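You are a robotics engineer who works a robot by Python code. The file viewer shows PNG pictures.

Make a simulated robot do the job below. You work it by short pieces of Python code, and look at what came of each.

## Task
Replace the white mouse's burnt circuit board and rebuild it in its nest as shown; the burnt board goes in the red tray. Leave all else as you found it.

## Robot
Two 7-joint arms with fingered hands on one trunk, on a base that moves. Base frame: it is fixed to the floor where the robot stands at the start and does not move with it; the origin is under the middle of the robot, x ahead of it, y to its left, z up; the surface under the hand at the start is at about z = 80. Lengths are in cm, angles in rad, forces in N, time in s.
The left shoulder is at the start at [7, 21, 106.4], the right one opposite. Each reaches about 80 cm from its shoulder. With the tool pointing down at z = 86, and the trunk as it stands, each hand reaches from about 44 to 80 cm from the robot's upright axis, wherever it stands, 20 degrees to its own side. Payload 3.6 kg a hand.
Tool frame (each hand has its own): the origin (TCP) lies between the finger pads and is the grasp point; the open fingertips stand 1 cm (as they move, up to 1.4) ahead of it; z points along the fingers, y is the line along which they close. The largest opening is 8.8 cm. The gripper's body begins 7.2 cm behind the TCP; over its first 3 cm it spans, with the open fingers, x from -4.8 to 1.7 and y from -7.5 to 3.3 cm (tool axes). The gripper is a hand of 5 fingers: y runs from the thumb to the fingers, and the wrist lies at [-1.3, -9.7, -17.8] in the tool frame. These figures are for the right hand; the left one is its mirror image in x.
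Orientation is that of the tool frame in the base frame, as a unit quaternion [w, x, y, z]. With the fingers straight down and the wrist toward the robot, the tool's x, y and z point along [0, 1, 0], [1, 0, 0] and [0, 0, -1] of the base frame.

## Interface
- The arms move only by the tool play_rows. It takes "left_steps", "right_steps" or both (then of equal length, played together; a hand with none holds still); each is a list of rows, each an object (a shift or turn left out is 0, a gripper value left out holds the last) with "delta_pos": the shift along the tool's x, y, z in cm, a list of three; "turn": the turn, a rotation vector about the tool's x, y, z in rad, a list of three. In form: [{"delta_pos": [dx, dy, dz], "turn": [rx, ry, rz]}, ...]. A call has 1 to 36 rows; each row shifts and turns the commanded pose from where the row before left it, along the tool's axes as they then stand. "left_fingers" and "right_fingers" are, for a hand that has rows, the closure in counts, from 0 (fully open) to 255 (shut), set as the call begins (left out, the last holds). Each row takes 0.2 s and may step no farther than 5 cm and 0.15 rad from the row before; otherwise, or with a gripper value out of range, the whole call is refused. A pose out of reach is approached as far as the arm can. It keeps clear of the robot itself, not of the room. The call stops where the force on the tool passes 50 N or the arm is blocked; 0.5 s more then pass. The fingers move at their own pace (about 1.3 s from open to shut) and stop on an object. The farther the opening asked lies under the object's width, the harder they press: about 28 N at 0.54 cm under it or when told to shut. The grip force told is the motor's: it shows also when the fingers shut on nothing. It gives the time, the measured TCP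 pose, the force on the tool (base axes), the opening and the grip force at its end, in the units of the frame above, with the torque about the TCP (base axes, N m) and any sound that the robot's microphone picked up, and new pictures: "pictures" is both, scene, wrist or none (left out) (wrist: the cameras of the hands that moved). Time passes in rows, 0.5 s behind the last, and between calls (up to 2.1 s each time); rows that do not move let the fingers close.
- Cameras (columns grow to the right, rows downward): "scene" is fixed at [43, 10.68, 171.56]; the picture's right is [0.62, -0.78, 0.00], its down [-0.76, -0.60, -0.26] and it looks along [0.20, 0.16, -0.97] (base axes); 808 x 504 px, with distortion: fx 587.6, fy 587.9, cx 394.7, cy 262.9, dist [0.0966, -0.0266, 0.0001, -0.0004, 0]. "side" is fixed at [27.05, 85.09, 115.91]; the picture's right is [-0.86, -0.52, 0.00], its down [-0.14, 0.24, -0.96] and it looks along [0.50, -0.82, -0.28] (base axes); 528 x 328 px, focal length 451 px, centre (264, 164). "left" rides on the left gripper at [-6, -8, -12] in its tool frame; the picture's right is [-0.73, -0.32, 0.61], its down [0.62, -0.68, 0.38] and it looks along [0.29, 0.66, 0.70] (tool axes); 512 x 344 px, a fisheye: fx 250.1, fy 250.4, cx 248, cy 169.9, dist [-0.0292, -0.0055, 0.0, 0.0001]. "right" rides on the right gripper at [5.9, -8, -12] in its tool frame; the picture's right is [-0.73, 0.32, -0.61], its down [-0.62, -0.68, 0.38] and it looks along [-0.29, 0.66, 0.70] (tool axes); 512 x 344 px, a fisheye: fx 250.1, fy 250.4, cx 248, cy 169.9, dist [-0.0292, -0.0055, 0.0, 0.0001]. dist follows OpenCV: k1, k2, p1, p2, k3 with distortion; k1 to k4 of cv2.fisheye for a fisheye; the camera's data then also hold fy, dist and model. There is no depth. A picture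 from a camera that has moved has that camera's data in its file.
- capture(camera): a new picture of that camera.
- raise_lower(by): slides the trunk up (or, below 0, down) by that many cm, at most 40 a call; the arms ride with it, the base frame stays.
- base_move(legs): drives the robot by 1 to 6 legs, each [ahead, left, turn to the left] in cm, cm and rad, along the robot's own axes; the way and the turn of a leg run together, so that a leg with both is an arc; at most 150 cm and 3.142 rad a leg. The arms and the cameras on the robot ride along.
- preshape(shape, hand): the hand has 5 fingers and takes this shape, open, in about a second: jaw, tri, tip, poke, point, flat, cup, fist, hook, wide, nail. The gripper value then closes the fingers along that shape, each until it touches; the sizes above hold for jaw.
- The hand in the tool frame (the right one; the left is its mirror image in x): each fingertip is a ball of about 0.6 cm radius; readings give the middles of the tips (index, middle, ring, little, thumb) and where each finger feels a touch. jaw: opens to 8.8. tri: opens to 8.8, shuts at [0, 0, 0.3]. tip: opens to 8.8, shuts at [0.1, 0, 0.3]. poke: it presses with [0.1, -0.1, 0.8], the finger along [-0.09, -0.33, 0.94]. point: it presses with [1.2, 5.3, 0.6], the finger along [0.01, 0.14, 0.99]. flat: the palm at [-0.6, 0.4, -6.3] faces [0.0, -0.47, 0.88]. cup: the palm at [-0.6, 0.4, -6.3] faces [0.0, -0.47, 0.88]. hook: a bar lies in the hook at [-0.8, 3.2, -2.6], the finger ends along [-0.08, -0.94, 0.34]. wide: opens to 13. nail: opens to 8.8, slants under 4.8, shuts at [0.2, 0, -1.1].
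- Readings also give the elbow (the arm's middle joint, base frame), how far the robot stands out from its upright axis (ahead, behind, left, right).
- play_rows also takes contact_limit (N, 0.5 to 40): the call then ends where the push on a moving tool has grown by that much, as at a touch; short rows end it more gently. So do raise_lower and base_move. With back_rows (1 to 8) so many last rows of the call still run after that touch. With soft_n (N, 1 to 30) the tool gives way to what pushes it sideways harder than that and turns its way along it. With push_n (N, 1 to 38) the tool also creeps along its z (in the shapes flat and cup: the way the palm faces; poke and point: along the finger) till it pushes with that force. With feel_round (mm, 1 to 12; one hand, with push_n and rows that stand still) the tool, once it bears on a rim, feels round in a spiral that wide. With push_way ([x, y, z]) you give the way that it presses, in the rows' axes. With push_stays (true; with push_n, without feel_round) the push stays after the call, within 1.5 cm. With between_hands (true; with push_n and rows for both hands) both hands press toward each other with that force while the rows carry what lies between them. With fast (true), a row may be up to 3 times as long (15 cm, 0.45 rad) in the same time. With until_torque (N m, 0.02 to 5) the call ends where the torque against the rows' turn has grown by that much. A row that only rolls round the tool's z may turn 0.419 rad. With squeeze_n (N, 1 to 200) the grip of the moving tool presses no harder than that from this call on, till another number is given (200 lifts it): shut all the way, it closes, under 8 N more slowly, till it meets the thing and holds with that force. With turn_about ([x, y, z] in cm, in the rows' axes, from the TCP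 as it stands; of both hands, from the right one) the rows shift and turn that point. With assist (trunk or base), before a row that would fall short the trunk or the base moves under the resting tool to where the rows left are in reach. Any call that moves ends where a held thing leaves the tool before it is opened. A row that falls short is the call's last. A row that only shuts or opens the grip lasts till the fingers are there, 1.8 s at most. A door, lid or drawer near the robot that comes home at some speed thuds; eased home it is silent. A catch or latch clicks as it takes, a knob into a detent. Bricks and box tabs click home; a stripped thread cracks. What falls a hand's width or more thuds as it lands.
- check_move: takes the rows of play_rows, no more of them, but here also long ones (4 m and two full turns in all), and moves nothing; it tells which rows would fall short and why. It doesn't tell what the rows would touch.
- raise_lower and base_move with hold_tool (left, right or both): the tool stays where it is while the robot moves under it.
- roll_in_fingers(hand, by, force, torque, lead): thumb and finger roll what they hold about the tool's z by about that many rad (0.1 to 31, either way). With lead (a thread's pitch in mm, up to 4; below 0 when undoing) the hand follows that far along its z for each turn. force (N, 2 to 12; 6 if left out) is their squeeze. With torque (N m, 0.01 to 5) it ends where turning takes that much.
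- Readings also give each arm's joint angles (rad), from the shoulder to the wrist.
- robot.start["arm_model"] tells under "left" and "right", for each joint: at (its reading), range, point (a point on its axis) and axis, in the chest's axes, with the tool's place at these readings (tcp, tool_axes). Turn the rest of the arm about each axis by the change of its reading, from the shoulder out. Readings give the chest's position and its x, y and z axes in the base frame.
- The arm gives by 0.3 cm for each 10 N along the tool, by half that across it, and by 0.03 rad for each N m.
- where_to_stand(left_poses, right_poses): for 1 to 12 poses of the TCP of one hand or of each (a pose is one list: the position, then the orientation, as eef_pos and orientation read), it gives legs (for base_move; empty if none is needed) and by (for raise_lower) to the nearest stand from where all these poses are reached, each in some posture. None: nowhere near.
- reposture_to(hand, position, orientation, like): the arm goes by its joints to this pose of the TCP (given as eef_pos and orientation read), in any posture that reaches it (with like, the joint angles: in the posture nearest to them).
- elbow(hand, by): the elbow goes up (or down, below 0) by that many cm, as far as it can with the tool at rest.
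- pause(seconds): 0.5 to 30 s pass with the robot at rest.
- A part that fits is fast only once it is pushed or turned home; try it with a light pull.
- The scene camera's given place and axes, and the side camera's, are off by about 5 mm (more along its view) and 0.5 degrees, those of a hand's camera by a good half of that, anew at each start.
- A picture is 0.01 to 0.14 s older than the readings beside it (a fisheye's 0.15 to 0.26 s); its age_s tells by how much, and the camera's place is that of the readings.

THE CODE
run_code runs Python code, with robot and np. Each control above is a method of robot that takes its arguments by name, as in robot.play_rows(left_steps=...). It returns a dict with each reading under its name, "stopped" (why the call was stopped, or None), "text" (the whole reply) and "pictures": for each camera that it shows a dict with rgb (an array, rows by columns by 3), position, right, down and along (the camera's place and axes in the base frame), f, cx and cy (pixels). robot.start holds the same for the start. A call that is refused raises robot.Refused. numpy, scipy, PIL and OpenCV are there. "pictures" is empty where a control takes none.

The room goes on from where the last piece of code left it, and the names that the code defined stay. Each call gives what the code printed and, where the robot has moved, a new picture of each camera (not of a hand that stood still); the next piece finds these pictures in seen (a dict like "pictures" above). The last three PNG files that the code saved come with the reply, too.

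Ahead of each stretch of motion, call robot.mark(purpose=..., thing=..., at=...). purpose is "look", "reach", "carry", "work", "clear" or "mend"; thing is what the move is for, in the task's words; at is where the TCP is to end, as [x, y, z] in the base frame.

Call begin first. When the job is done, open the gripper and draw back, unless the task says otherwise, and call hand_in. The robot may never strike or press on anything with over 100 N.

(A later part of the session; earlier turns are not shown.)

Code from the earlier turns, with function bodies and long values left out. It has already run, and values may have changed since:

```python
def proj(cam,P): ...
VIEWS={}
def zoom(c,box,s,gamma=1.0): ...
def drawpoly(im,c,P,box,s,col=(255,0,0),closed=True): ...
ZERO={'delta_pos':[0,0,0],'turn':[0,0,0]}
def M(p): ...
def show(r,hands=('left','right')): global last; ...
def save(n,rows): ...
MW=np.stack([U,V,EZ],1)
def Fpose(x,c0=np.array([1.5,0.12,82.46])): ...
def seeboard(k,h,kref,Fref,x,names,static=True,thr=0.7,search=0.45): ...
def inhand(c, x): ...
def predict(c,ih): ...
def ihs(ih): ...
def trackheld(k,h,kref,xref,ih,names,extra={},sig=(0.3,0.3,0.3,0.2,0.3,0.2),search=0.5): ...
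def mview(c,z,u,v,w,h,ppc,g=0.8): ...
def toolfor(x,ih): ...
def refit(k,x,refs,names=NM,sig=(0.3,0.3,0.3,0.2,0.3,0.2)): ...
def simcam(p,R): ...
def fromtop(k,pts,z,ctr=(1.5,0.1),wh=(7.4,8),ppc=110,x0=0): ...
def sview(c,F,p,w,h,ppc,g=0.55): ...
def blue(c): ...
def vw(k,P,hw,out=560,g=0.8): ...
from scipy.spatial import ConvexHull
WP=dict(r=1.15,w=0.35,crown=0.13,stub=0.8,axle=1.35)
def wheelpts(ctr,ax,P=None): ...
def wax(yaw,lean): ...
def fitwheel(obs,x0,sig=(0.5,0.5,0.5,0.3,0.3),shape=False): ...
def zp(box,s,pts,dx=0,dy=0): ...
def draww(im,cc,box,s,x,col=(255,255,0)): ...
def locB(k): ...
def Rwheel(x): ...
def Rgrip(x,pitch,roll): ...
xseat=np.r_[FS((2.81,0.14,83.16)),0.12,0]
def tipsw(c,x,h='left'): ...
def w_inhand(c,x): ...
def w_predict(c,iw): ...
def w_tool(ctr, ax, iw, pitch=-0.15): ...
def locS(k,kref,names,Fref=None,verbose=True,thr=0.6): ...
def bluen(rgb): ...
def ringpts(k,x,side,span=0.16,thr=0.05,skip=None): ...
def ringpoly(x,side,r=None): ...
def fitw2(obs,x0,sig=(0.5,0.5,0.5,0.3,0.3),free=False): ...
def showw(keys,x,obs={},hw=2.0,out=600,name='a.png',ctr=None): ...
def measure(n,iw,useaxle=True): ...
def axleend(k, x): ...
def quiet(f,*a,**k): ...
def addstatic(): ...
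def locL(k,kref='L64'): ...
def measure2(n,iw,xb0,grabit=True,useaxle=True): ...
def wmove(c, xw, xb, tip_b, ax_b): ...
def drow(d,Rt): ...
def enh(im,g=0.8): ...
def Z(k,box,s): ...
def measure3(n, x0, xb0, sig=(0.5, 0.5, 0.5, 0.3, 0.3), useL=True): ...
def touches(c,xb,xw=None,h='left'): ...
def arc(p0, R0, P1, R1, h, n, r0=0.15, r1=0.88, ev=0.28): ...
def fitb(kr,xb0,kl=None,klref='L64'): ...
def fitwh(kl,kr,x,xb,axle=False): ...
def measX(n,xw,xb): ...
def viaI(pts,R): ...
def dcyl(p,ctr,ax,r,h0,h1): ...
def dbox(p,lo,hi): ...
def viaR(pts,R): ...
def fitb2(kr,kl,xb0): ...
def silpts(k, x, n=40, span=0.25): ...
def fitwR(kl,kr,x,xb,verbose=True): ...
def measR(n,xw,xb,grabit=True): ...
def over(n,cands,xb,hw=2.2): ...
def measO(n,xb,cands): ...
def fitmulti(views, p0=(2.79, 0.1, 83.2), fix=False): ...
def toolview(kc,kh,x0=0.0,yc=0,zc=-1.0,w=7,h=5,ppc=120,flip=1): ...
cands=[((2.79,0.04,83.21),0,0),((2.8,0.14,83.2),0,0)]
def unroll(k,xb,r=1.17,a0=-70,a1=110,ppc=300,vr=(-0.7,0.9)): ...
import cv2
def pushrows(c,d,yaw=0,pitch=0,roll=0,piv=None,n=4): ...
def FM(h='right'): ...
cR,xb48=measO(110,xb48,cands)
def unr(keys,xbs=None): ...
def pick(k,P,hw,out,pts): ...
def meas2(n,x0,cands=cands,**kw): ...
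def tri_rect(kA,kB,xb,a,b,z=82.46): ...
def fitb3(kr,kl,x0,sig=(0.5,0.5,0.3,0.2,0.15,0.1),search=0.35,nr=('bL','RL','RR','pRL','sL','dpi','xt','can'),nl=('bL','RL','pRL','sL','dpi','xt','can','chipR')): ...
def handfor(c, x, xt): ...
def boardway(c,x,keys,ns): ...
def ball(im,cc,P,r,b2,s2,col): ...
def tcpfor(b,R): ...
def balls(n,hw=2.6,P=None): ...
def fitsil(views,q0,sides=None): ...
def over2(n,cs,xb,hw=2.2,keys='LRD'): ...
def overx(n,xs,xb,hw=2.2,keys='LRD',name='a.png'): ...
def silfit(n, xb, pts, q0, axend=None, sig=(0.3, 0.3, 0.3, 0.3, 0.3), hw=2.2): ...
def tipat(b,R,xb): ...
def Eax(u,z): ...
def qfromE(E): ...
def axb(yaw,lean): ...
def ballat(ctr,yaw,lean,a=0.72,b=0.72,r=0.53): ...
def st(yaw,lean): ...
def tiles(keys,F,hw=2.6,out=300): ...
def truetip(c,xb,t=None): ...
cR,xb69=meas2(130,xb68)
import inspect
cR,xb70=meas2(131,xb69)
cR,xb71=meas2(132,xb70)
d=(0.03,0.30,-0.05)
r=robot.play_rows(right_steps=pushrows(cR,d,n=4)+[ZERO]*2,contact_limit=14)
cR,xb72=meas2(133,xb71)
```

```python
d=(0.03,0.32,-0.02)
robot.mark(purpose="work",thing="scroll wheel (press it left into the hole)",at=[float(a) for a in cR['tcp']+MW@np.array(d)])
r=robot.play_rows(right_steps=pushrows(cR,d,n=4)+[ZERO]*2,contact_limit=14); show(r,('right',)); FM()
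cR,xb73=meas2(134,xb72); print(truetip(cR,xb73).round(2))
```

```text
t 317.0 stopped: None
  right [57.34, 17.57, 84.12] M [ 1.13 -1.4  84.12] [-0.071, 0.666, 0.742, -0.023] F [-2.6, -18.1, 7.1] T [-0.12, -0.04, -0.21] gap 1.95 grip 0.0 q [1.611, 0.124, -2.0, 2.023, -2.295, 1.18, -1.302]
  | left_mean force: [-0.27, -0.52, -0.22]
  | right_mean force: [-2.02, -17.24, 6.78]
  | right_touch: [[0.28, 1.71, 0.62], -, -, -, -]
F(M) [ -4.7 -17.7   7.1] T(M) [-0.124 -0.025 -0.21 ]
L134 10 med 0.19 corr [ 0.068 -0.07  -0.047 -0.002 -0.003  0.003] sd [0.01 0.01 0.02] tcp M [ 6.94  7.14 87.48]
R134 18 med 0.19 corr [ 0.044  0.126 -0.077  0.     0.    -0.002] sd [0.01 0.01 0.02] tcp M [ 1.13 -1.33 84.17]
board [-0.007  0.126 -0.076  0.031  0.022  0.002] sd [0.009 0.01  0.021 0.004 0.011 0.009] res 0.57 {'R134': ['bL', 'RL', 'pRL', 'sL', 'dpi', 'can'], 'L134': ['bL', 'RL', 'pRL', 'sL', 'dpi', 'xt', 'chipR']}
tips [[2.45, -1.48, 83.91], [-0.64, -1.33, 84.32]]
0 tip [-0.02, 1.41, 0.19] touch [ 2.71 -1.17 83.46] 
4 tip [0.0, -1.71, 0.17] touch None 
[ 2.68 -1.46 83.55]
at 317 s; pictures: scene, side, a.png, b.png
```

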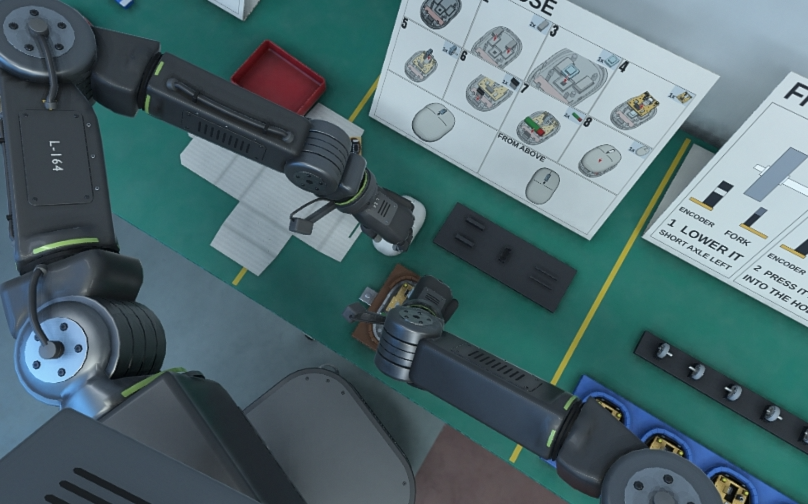

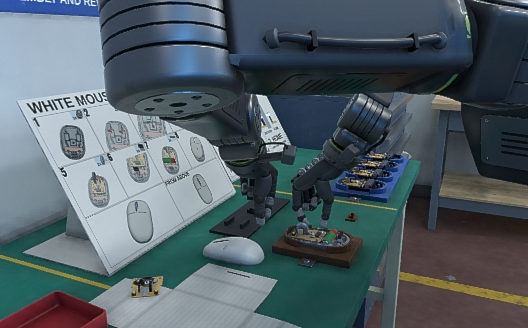

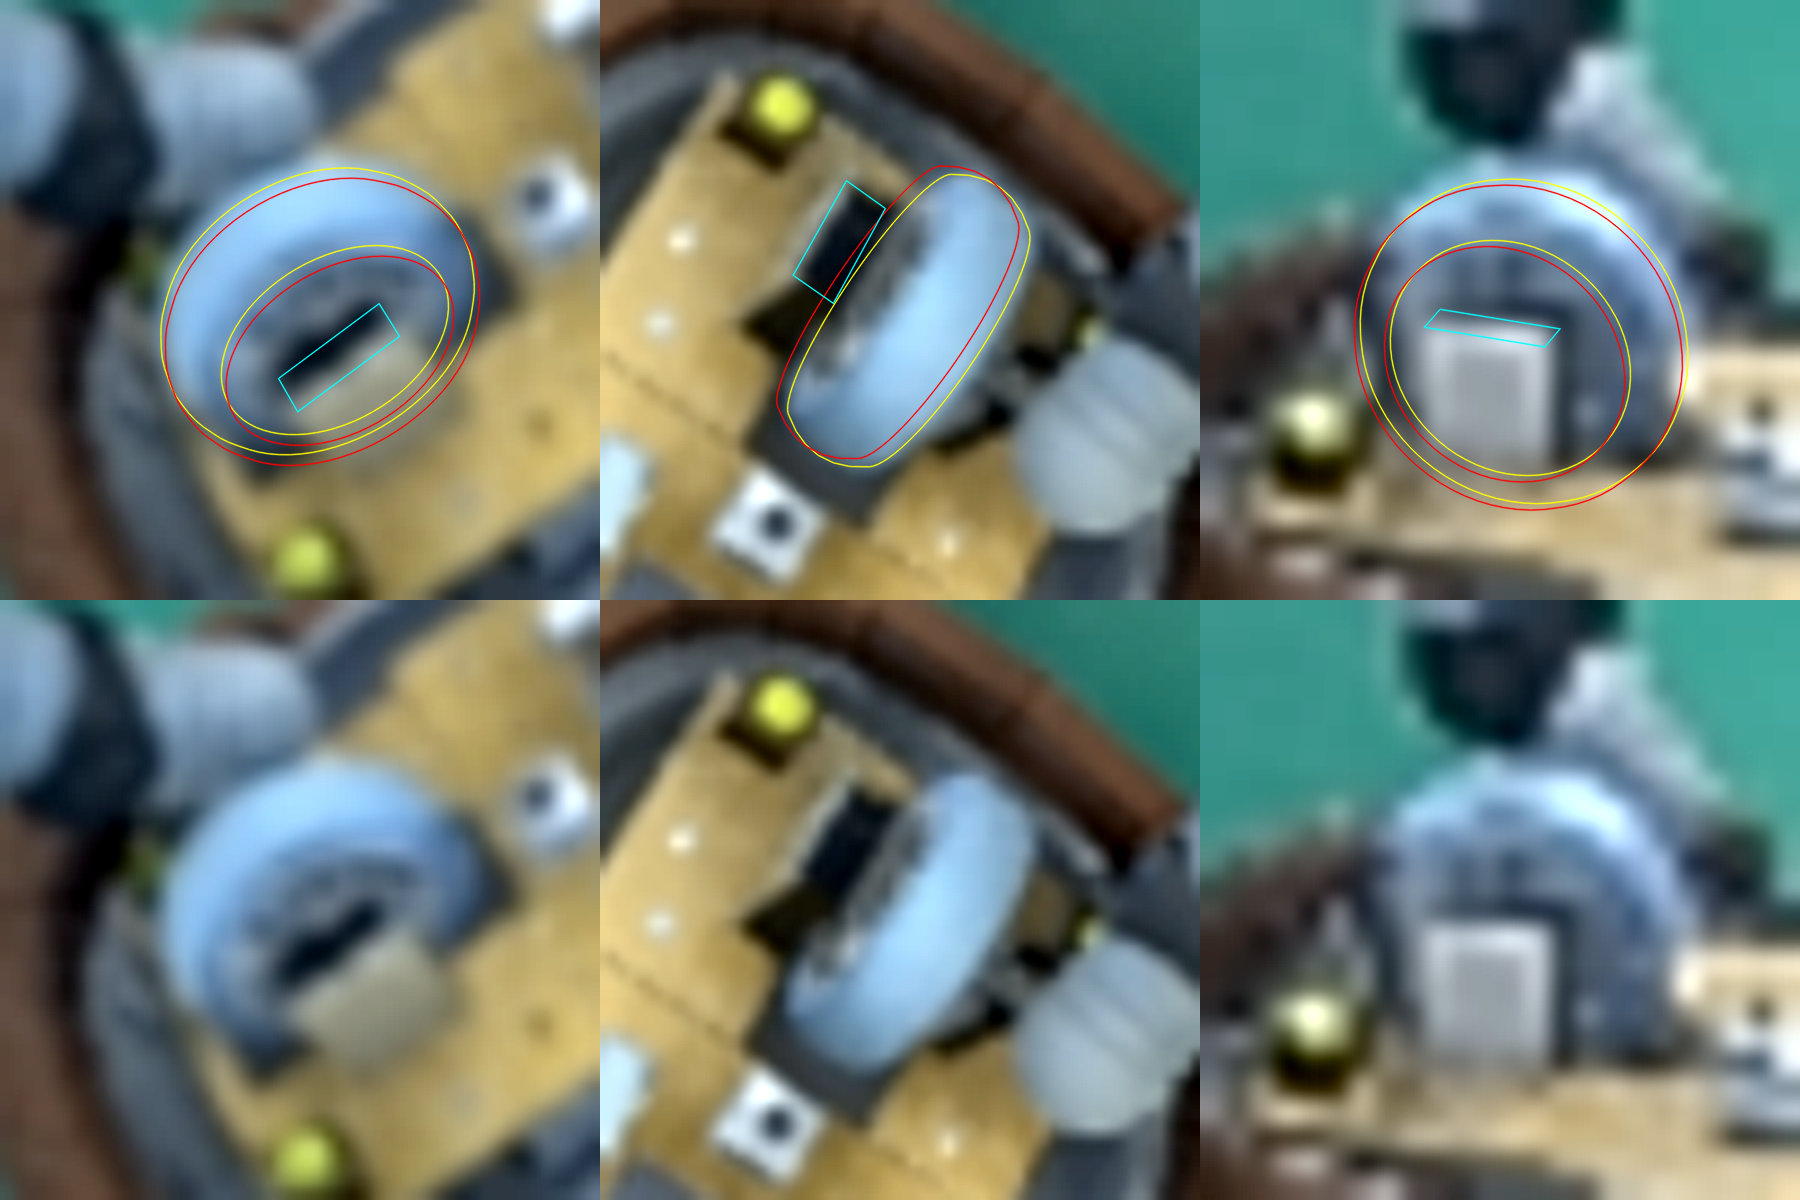

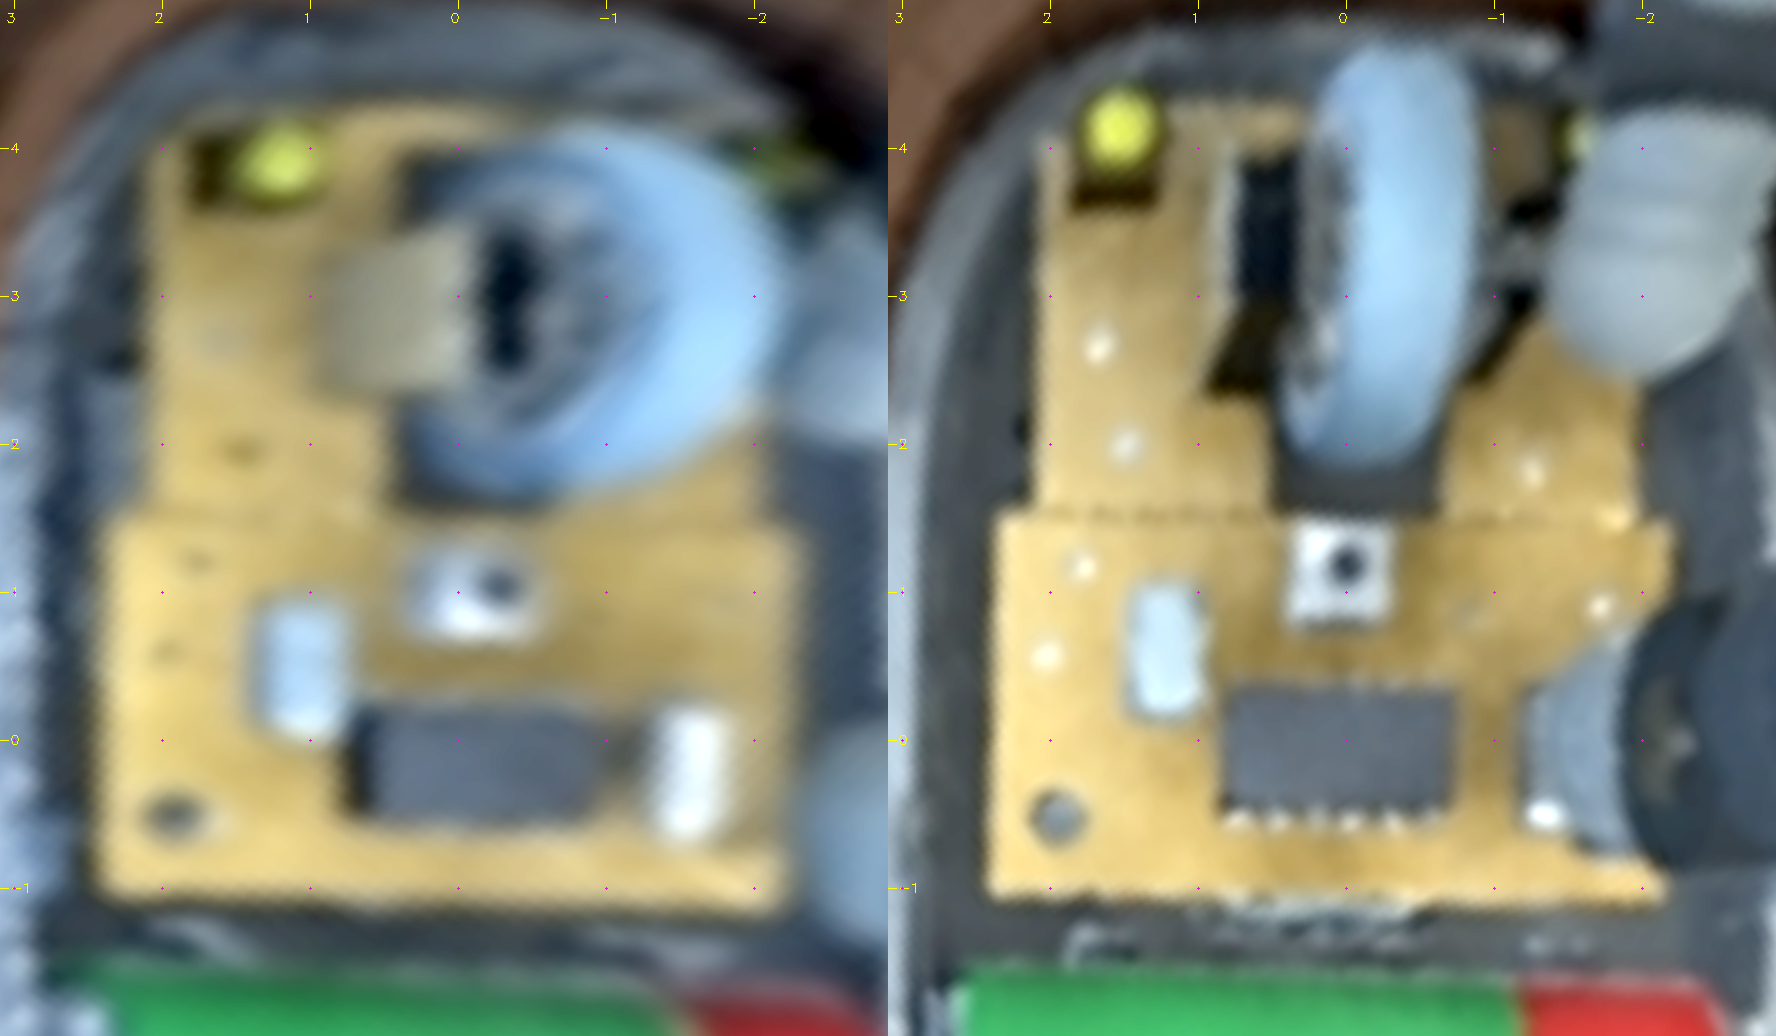

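```python
for k,c in VIEWS.items():
    if not (k[0] in 'DS' ): print(k,c['name'][0],np.round(M(c['position']),0).astype(int).tolist(),end=' | ')
print()
print([k for k in VIEWS if k[0] in 'DS'])
print(WP); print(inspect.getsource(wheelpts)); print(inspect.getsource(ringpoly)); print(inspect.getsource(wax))
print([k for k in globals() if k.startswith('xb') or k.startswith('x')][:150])
```

```text
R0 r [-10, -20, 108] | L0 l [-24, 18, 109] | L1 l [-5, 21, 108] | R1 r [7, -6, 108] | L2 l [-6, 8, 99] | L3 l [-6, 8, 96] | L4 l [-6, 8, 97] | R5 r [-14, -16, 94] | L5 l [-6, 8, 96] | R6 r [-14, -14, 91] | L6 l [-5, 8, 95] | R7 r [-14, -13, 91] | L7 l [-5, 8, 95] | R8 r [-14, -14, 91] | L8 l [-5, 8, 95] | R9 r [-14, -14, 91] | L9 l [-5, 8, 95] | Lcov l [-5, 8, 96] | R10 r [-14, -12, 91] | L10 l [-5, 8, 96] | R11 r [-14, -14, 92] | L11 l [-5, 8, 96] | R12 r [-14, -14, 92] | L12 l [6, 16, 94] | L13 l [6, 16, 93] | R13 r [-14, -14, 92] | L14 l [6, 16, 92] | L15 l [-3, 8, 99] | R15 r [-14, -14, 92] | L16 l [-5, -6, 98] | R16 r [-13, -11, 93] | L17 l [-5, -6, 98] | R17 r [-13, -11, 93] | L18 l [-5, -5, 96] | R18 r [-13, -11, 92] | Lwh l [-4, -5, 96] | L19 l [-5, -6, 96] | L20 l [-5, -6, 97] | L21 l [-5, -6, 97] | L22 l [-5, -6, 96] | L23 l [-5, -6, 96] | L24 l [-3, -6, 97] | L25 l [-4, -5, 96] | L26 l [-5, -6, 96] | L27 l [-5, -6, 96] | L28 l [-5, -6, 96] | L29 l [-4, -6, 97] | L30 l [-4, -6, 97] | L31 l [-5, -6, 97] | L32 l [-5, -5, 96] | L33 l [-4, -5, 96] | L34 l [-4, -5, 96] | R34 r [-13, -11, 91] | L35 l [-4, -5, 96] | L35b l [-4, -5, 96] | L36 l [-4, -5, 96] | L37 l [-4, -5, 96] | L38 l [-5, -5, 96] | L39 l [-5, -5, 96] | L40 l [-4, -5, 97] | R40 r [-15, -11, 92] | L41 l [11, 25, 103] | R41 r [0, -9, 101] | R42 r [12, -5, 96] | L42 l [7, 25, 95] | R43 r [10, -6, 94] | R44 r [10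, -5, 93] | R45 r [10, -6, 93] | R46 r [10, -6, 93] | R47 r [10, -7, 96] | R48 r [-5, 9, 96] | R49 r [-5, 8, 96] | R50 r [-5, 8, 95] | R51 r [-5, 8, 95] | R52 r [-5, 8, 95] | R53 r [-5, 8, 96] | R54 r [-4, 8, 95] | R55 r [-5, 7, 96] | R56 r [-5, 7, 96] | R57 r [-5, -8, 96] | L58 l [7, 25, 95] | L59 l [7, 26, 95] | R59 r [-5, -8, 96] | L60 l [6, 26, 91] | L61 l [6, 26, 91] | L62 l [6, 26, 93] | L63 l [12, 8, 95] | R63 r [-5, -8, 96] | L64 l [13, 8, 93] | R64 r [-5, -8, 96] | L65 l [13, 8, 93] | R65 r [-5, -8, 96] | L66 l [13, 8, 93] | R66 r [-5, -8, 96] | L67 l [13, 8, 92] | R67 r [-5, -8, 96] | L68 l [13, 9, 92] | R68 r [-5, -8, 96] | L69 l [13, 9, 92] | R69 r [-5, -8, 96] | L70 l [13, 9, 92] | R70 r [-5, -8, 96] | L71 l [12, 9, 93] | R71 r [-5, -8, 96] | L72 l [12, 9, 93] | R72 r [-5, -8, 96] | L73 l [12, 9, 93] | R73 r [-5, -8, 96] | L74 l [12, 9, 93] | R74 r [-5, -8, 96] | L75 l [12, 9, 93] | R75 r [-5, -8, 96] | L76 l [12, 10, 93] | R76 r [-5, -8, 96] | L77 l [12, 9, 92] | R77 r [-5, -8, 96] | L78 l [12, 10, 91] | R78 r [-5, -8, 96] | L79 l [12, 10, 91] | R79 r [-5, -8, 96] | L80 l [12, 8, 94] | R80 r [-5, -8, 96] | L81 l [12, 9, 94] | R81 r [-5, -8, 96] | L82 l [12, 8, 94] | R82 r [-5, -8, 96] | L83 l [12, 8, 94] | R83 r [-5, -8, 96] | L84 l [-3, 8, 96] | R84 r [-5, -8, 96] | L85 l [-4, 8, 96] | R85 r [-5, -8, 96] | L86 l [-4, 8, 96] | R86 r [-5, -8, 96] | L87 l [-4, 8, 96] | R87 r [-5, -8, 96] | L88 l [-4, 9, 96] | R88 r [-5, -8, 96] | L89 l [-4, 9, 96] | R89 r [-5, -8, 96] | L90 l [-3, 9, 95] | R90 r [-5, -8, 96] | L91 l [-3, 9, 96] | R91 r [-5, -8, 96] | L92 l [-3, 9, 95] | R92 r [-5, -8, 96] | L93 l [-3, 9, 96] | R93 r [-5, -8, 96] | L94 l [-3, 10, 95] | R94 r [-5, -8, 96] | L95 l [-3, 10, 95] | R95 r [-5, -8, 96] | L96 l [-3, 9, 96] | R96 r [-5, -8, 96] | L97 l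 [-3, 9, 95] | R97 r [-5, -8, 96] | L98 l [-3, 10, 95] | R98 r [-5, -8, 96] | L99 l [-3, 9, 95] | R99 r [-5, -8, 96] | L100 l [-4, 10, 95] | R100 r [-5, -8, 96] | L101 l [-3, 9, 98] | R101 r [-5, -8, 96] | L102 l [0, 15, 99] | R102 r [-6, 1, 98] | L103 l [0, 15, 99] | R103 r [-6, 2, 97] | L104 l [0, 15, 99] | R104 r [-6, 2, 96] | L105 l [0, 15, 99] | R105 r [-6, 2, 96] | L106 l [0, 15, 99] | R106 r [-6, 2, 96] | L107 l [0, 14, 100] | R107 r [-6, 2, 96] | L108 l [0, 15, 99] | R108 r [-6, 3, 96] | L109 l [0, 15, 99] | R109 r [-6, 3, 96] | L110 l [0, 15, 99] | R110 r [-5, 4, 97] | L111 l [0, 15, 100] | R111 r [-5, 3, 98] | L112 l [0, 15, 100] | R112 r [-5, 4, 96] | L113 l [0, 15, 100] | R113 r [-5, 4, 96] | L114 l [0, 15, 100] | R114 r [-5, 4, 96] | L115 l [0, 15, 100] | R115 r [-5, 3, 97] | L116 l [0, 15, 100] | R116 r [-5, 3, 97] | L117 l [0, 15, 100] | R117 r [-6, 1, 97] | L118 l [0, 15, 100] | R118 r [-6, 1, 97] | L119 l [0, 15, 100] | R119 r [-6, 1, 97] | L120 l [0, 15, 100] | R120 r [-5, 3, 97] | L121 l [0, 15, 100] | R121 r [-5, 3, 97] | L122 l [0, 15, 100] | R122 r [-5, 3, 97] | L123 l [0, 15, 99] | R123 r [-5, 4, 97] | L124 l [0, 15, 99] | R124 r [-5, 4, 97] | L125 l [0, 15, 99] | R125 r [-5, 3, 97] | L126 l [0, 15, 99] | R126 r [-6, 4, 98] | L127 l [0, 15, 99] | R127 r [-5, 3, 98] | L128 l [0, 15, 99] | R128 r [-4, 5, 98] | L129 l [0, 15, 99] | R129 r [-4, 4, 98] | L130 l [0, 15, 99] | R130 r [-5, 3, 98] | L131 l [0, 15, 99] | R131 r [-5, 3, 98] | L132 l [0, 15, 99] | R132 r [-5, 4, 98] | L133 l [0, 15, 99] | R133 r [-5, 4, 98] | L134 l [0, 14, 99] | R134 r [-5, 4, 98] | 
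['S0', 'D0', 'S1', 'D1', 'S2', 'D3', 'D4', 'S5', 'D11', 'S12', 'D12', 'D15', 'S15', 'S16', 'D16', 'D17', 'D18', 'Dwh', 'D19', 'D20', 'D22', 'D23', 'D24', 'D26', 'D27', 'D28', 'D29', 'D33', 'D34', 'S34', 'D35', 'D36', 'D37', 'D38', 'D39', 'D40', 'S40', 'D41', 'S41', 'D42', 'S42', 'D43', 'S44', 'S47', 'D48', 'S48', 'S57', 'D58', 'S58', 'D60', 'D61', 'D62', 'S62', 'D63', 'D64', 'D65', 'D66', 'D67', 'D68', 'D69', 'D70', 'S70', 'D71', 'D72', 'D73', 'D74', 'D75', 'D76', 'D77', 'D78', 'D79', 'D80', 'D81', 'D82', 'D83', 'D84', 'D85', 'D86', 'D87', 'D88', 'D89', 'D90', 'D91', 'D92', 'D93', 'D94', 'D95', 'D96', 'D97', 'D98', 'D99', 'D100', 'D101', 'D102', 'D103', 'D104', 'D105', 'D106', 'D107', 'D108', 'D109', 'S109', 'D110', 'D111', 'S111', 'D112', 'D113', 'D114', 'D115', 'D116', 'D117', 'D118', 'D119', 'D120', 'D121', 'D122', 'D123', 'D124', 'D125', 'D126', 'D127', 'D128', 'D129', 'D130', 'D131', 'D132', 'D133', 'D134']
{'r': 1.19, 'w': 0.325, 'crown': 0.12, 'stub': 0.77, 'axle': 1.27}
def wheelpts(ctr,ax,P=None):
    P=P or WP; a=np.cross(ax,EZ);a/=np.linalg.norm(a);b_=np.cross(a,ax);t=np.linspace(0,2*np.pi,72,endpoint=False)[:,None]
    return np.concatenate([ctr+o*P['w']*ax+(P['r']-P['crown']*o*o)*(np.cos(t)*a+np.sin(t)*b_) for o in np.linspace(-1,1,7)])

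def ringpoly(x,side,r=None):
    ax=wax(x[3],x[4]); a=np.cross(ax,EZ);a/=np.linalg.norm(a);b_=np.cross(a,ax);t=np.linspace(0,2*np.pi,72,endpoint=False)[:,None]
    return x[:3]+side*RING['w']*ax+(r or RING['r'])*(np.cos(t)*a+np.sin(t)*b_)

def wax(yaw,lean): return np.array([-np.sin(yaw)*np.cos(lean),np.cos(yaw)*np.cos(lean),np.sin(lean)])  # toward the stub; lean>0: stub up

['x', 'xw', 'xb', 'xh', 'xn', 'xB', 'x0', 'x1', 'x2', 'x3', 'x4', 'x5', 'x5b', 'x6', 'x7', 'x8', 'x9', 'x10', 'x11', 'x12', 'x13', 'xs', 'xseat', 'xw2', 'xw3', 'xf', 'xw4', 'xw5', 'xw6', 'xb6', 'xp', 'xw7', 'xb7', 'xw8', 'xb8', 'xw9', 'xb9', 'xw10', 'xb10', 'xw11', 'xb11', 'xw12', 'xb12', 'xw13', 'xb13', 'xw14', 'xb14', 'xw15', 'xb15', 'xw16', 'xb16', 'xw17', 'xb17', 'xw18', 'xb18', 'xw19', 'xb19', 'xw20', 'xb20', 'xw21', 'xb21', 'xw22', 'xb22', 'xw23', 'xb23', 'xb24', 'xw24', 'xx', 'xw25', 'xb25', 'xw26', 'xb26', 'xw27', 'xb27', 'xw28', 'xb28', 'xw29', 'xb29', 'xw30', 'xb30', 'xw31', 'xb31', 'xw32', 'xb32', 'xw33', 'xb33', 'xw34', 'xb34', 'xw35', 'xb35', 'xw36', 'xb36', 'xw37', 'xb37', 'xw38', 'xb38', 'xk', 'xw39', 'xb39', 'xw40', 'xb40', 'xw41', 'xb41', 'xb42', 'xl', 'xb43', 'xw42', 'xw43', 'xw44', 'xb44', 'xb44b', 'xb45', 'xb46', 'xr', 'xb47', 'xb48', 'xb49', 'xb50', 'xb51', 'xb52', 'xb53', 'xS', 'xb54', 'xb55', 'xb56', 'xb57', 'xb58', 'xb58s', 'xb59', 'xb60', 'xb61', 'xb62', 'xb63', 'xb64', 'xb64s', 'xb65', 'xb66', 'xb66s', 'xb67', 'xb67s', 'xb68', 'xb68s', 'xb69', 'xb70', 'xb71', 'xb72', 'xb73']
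at 317 s; pictures: none, as the robot has not moved
```

```python
def ov1(k,xb,hw=2.2,out=440,cs=None,ctr=(2.8,0.1,83.3),g=1.0):
    F=Fpose(xb); cc,b2,s2,im=vw(k,F(ctr),hw,out,g); im=np.ascontiguousarray(enh(im,0.9)); raw=im.copy()
    for (p,yaw,lean),col in zip(cs or cands,((255,255,0),(255,0,0),(0,255,0))):
        x=np.r_[F(p),0.12+xb[3]+yaw,lean]; P=wheelpts(x[:3],wax(x[3],x[4])); drawpoly(im,cc,P[ConvexHull(proj(cc,P)).vertices],b2,s2,col)
    drawpoly(im,cc,[F(p) for p in ((2.33,0.68,83.63),(3.21,0.68,83.63),(3.21,1.03,83.63),(2.33,1.03,83.63))],b2,s2,(0,255,255))
    cv2.putText(im,k,(5,20),0,0.7,(255,255,0),2)
    return im,raw
z6=np.zeros(6)
ks=['L15','L16','L17','D15']
o=[ov1(k,z6) for k in ks]
save('a.png',[[a for a,b in o],[b for a,b in o]])
o=[ov1(k,xb73) for k in ['L134','R134','D134']]+[ov1('R109',xb48)]
save('b.png',[[a for a,b in o],[b for a,b in o]])
o=[ov1(k,z6) for k in ['R15','R16','R17','R18']]
save('c.png',[[a for a,b in o],[b for a,b in o]])
```

```text
at 317 s; pictures: a.png, b.png, c.png
```

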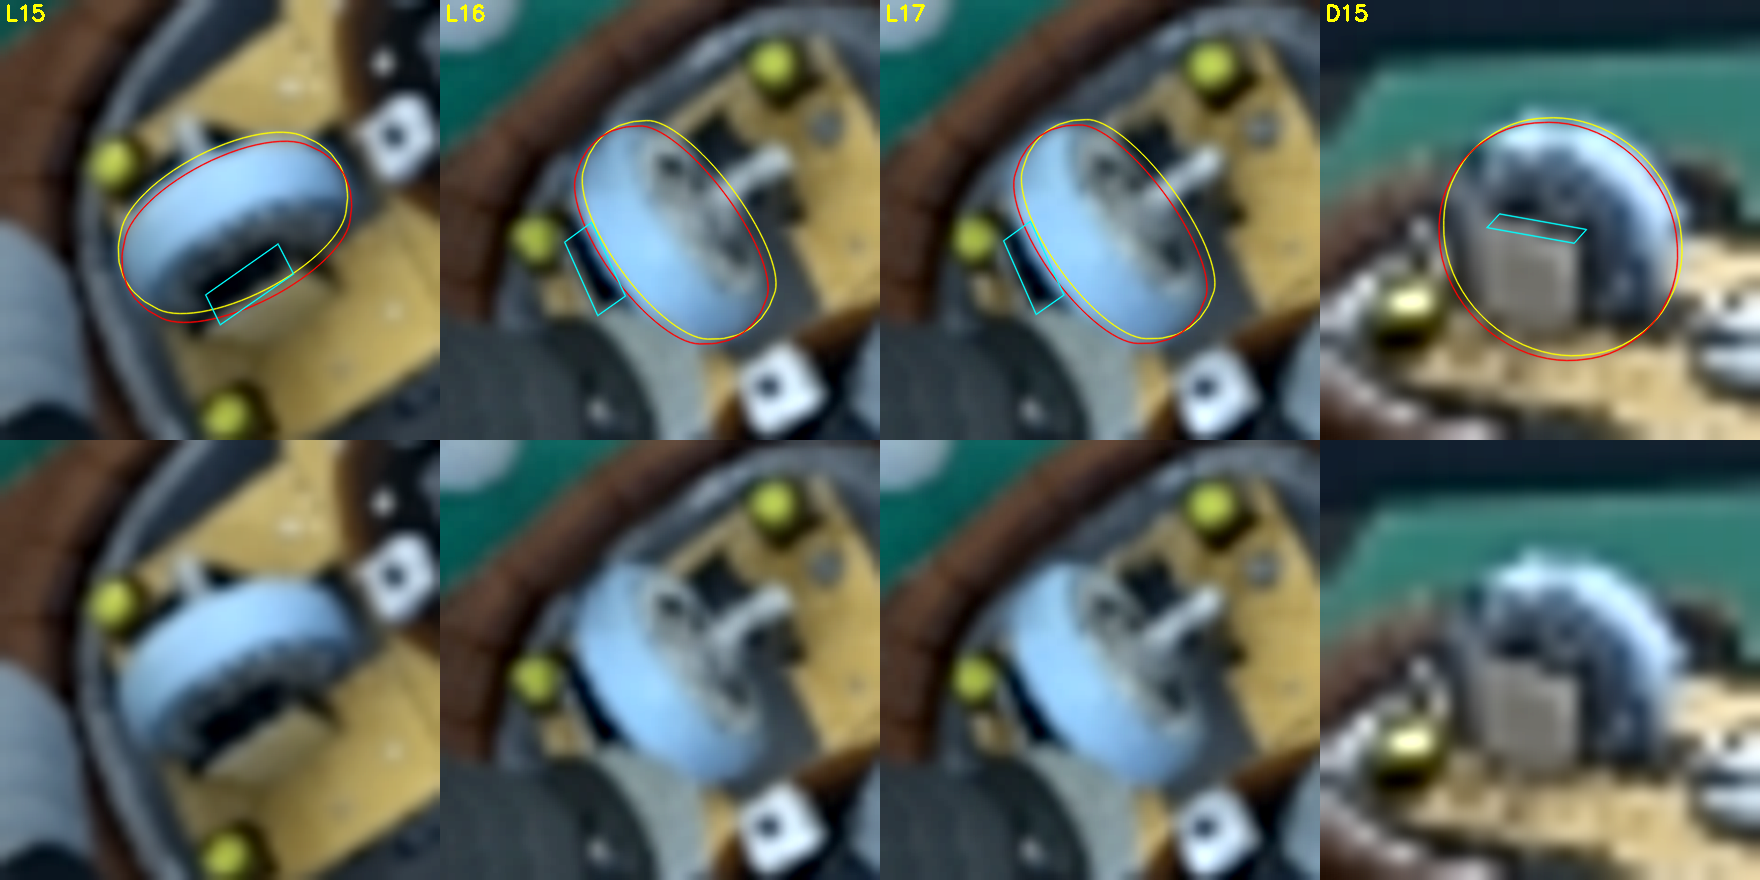

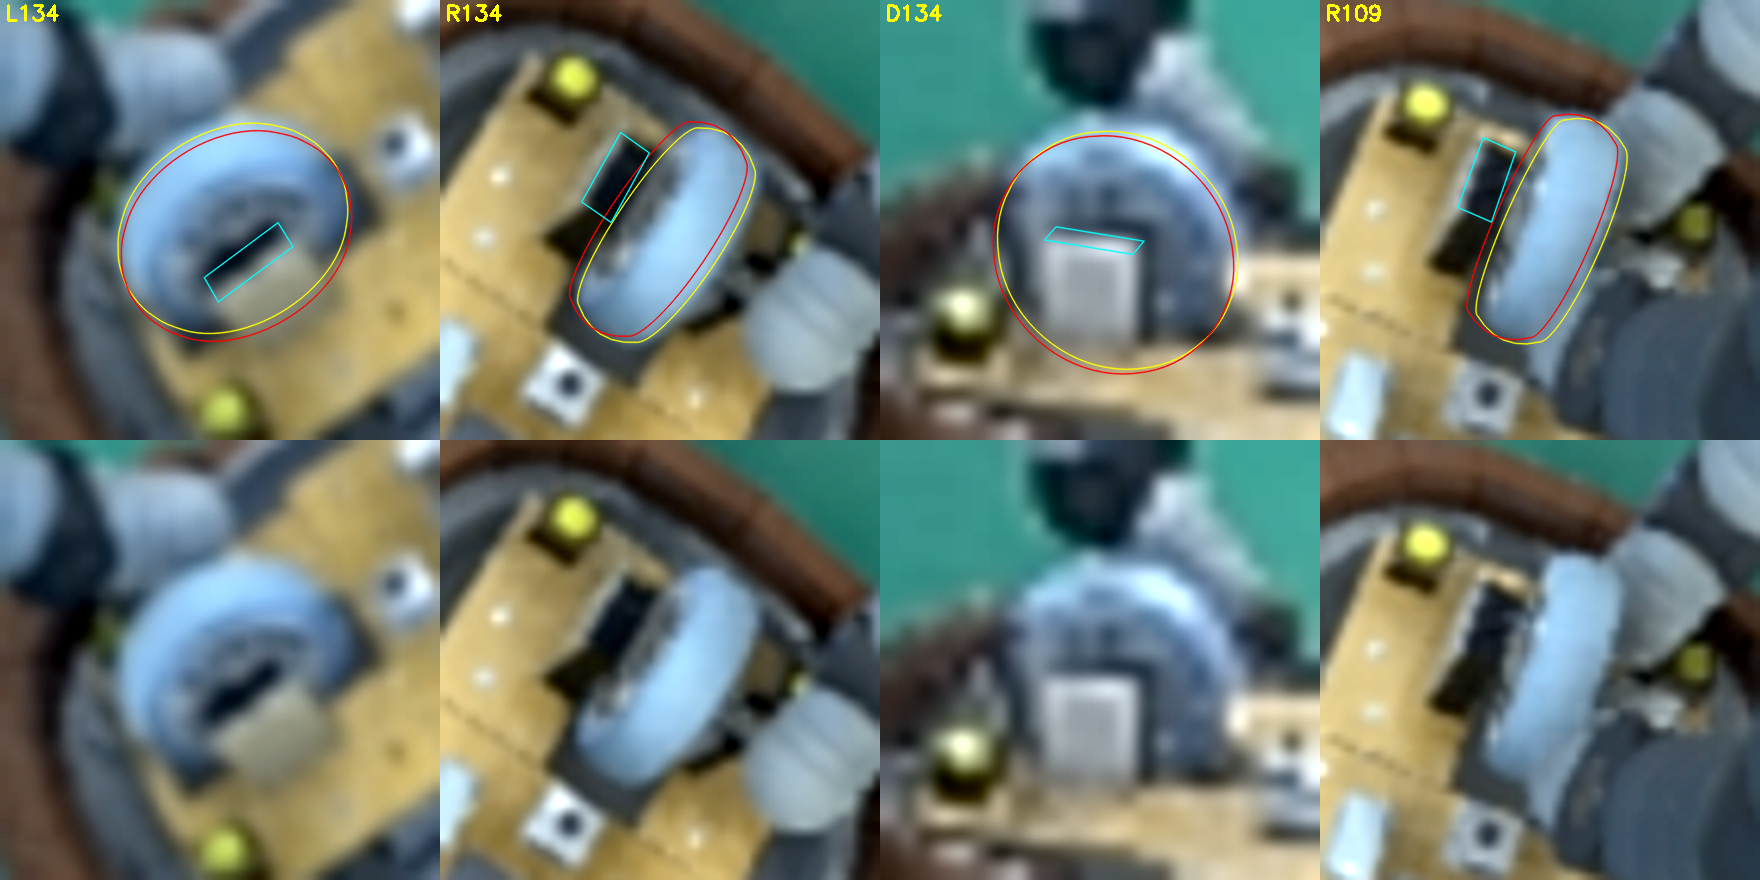

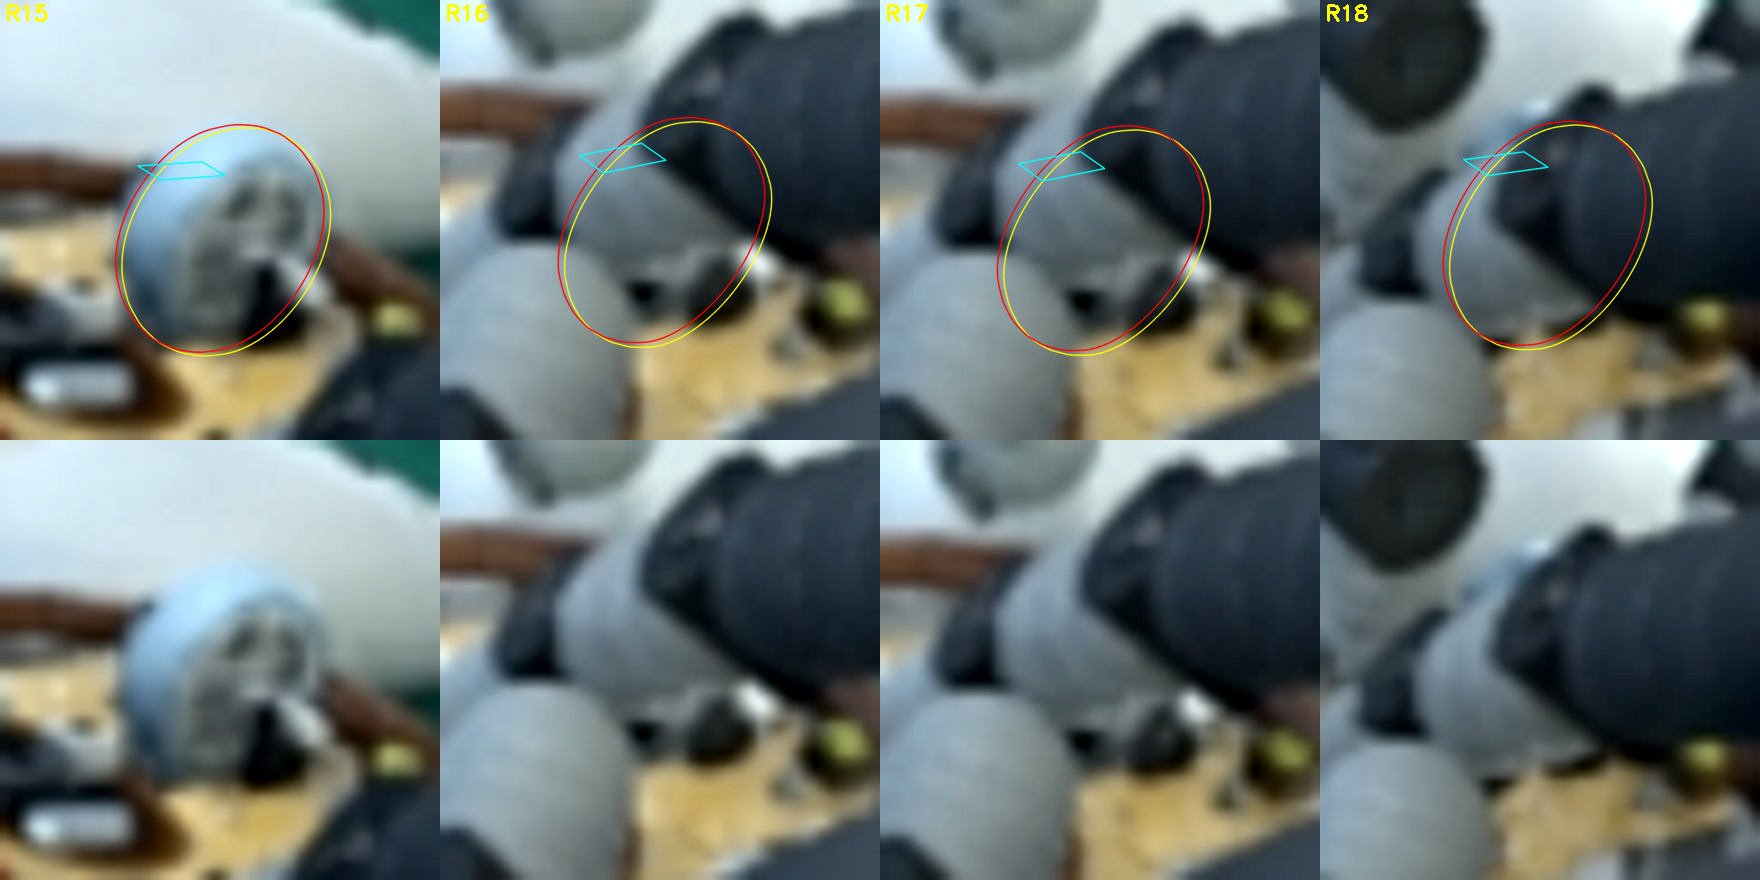

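```python
def ov2(k,F,hw=1.5,out=590,ctr=(2.8,0.4,83.1),g=0.55):
    cc,b2,s2,im=vw(k,F(ctr),hw,out,g); im=np.ascontiguousarray(enh(im,0.8)); raw=im.copy()
    drawpoly(im,cc,[F(p) for p in ((2.33,0.64,83.63),(3.21,0.64,83.63),(3.21,0.64,82.46),(2.33,0.64,82.46))],b2,s2,(0,255,255))
    t=np.linspace(0,2*np.pi,24)
    drawpoly(im,cc,[F((2.8+0.15*np.cos(a),0.64,83.21+0.15*np.sin(a))) for a in t],b2,s2,(255,0,0))
    cv2.putText(im,k,(5,20),0,0.7,(255,255,0),2)
    return im,raw
print(np.round(xseat,3))
o=[ov2(k,Fpose(xseat)) for k in ['R57','R59','R63']]
save('a.png',[[a for a,b in o],[b for a,b in o]])
import os,glob
print(sorted(glob.glob('*.png'))[:50])
save('b.png',[[zoom(VIEWS['R0'],(0,0,512,344),1.7),zoom(VIEWS['R1'],(0,0,512,344),1.7)],[zoom(VIEWS['R41'],(0,0,512,344),1.7),zoom(VIEWS['R47'],(0,0,512,344),1.7)]])
```

```text
[58.723 19.327 83.153  0.12   0.   ]
['a.png', 'b.png', 'c.png']
at 317 s; pictures: a.png, b.png
```

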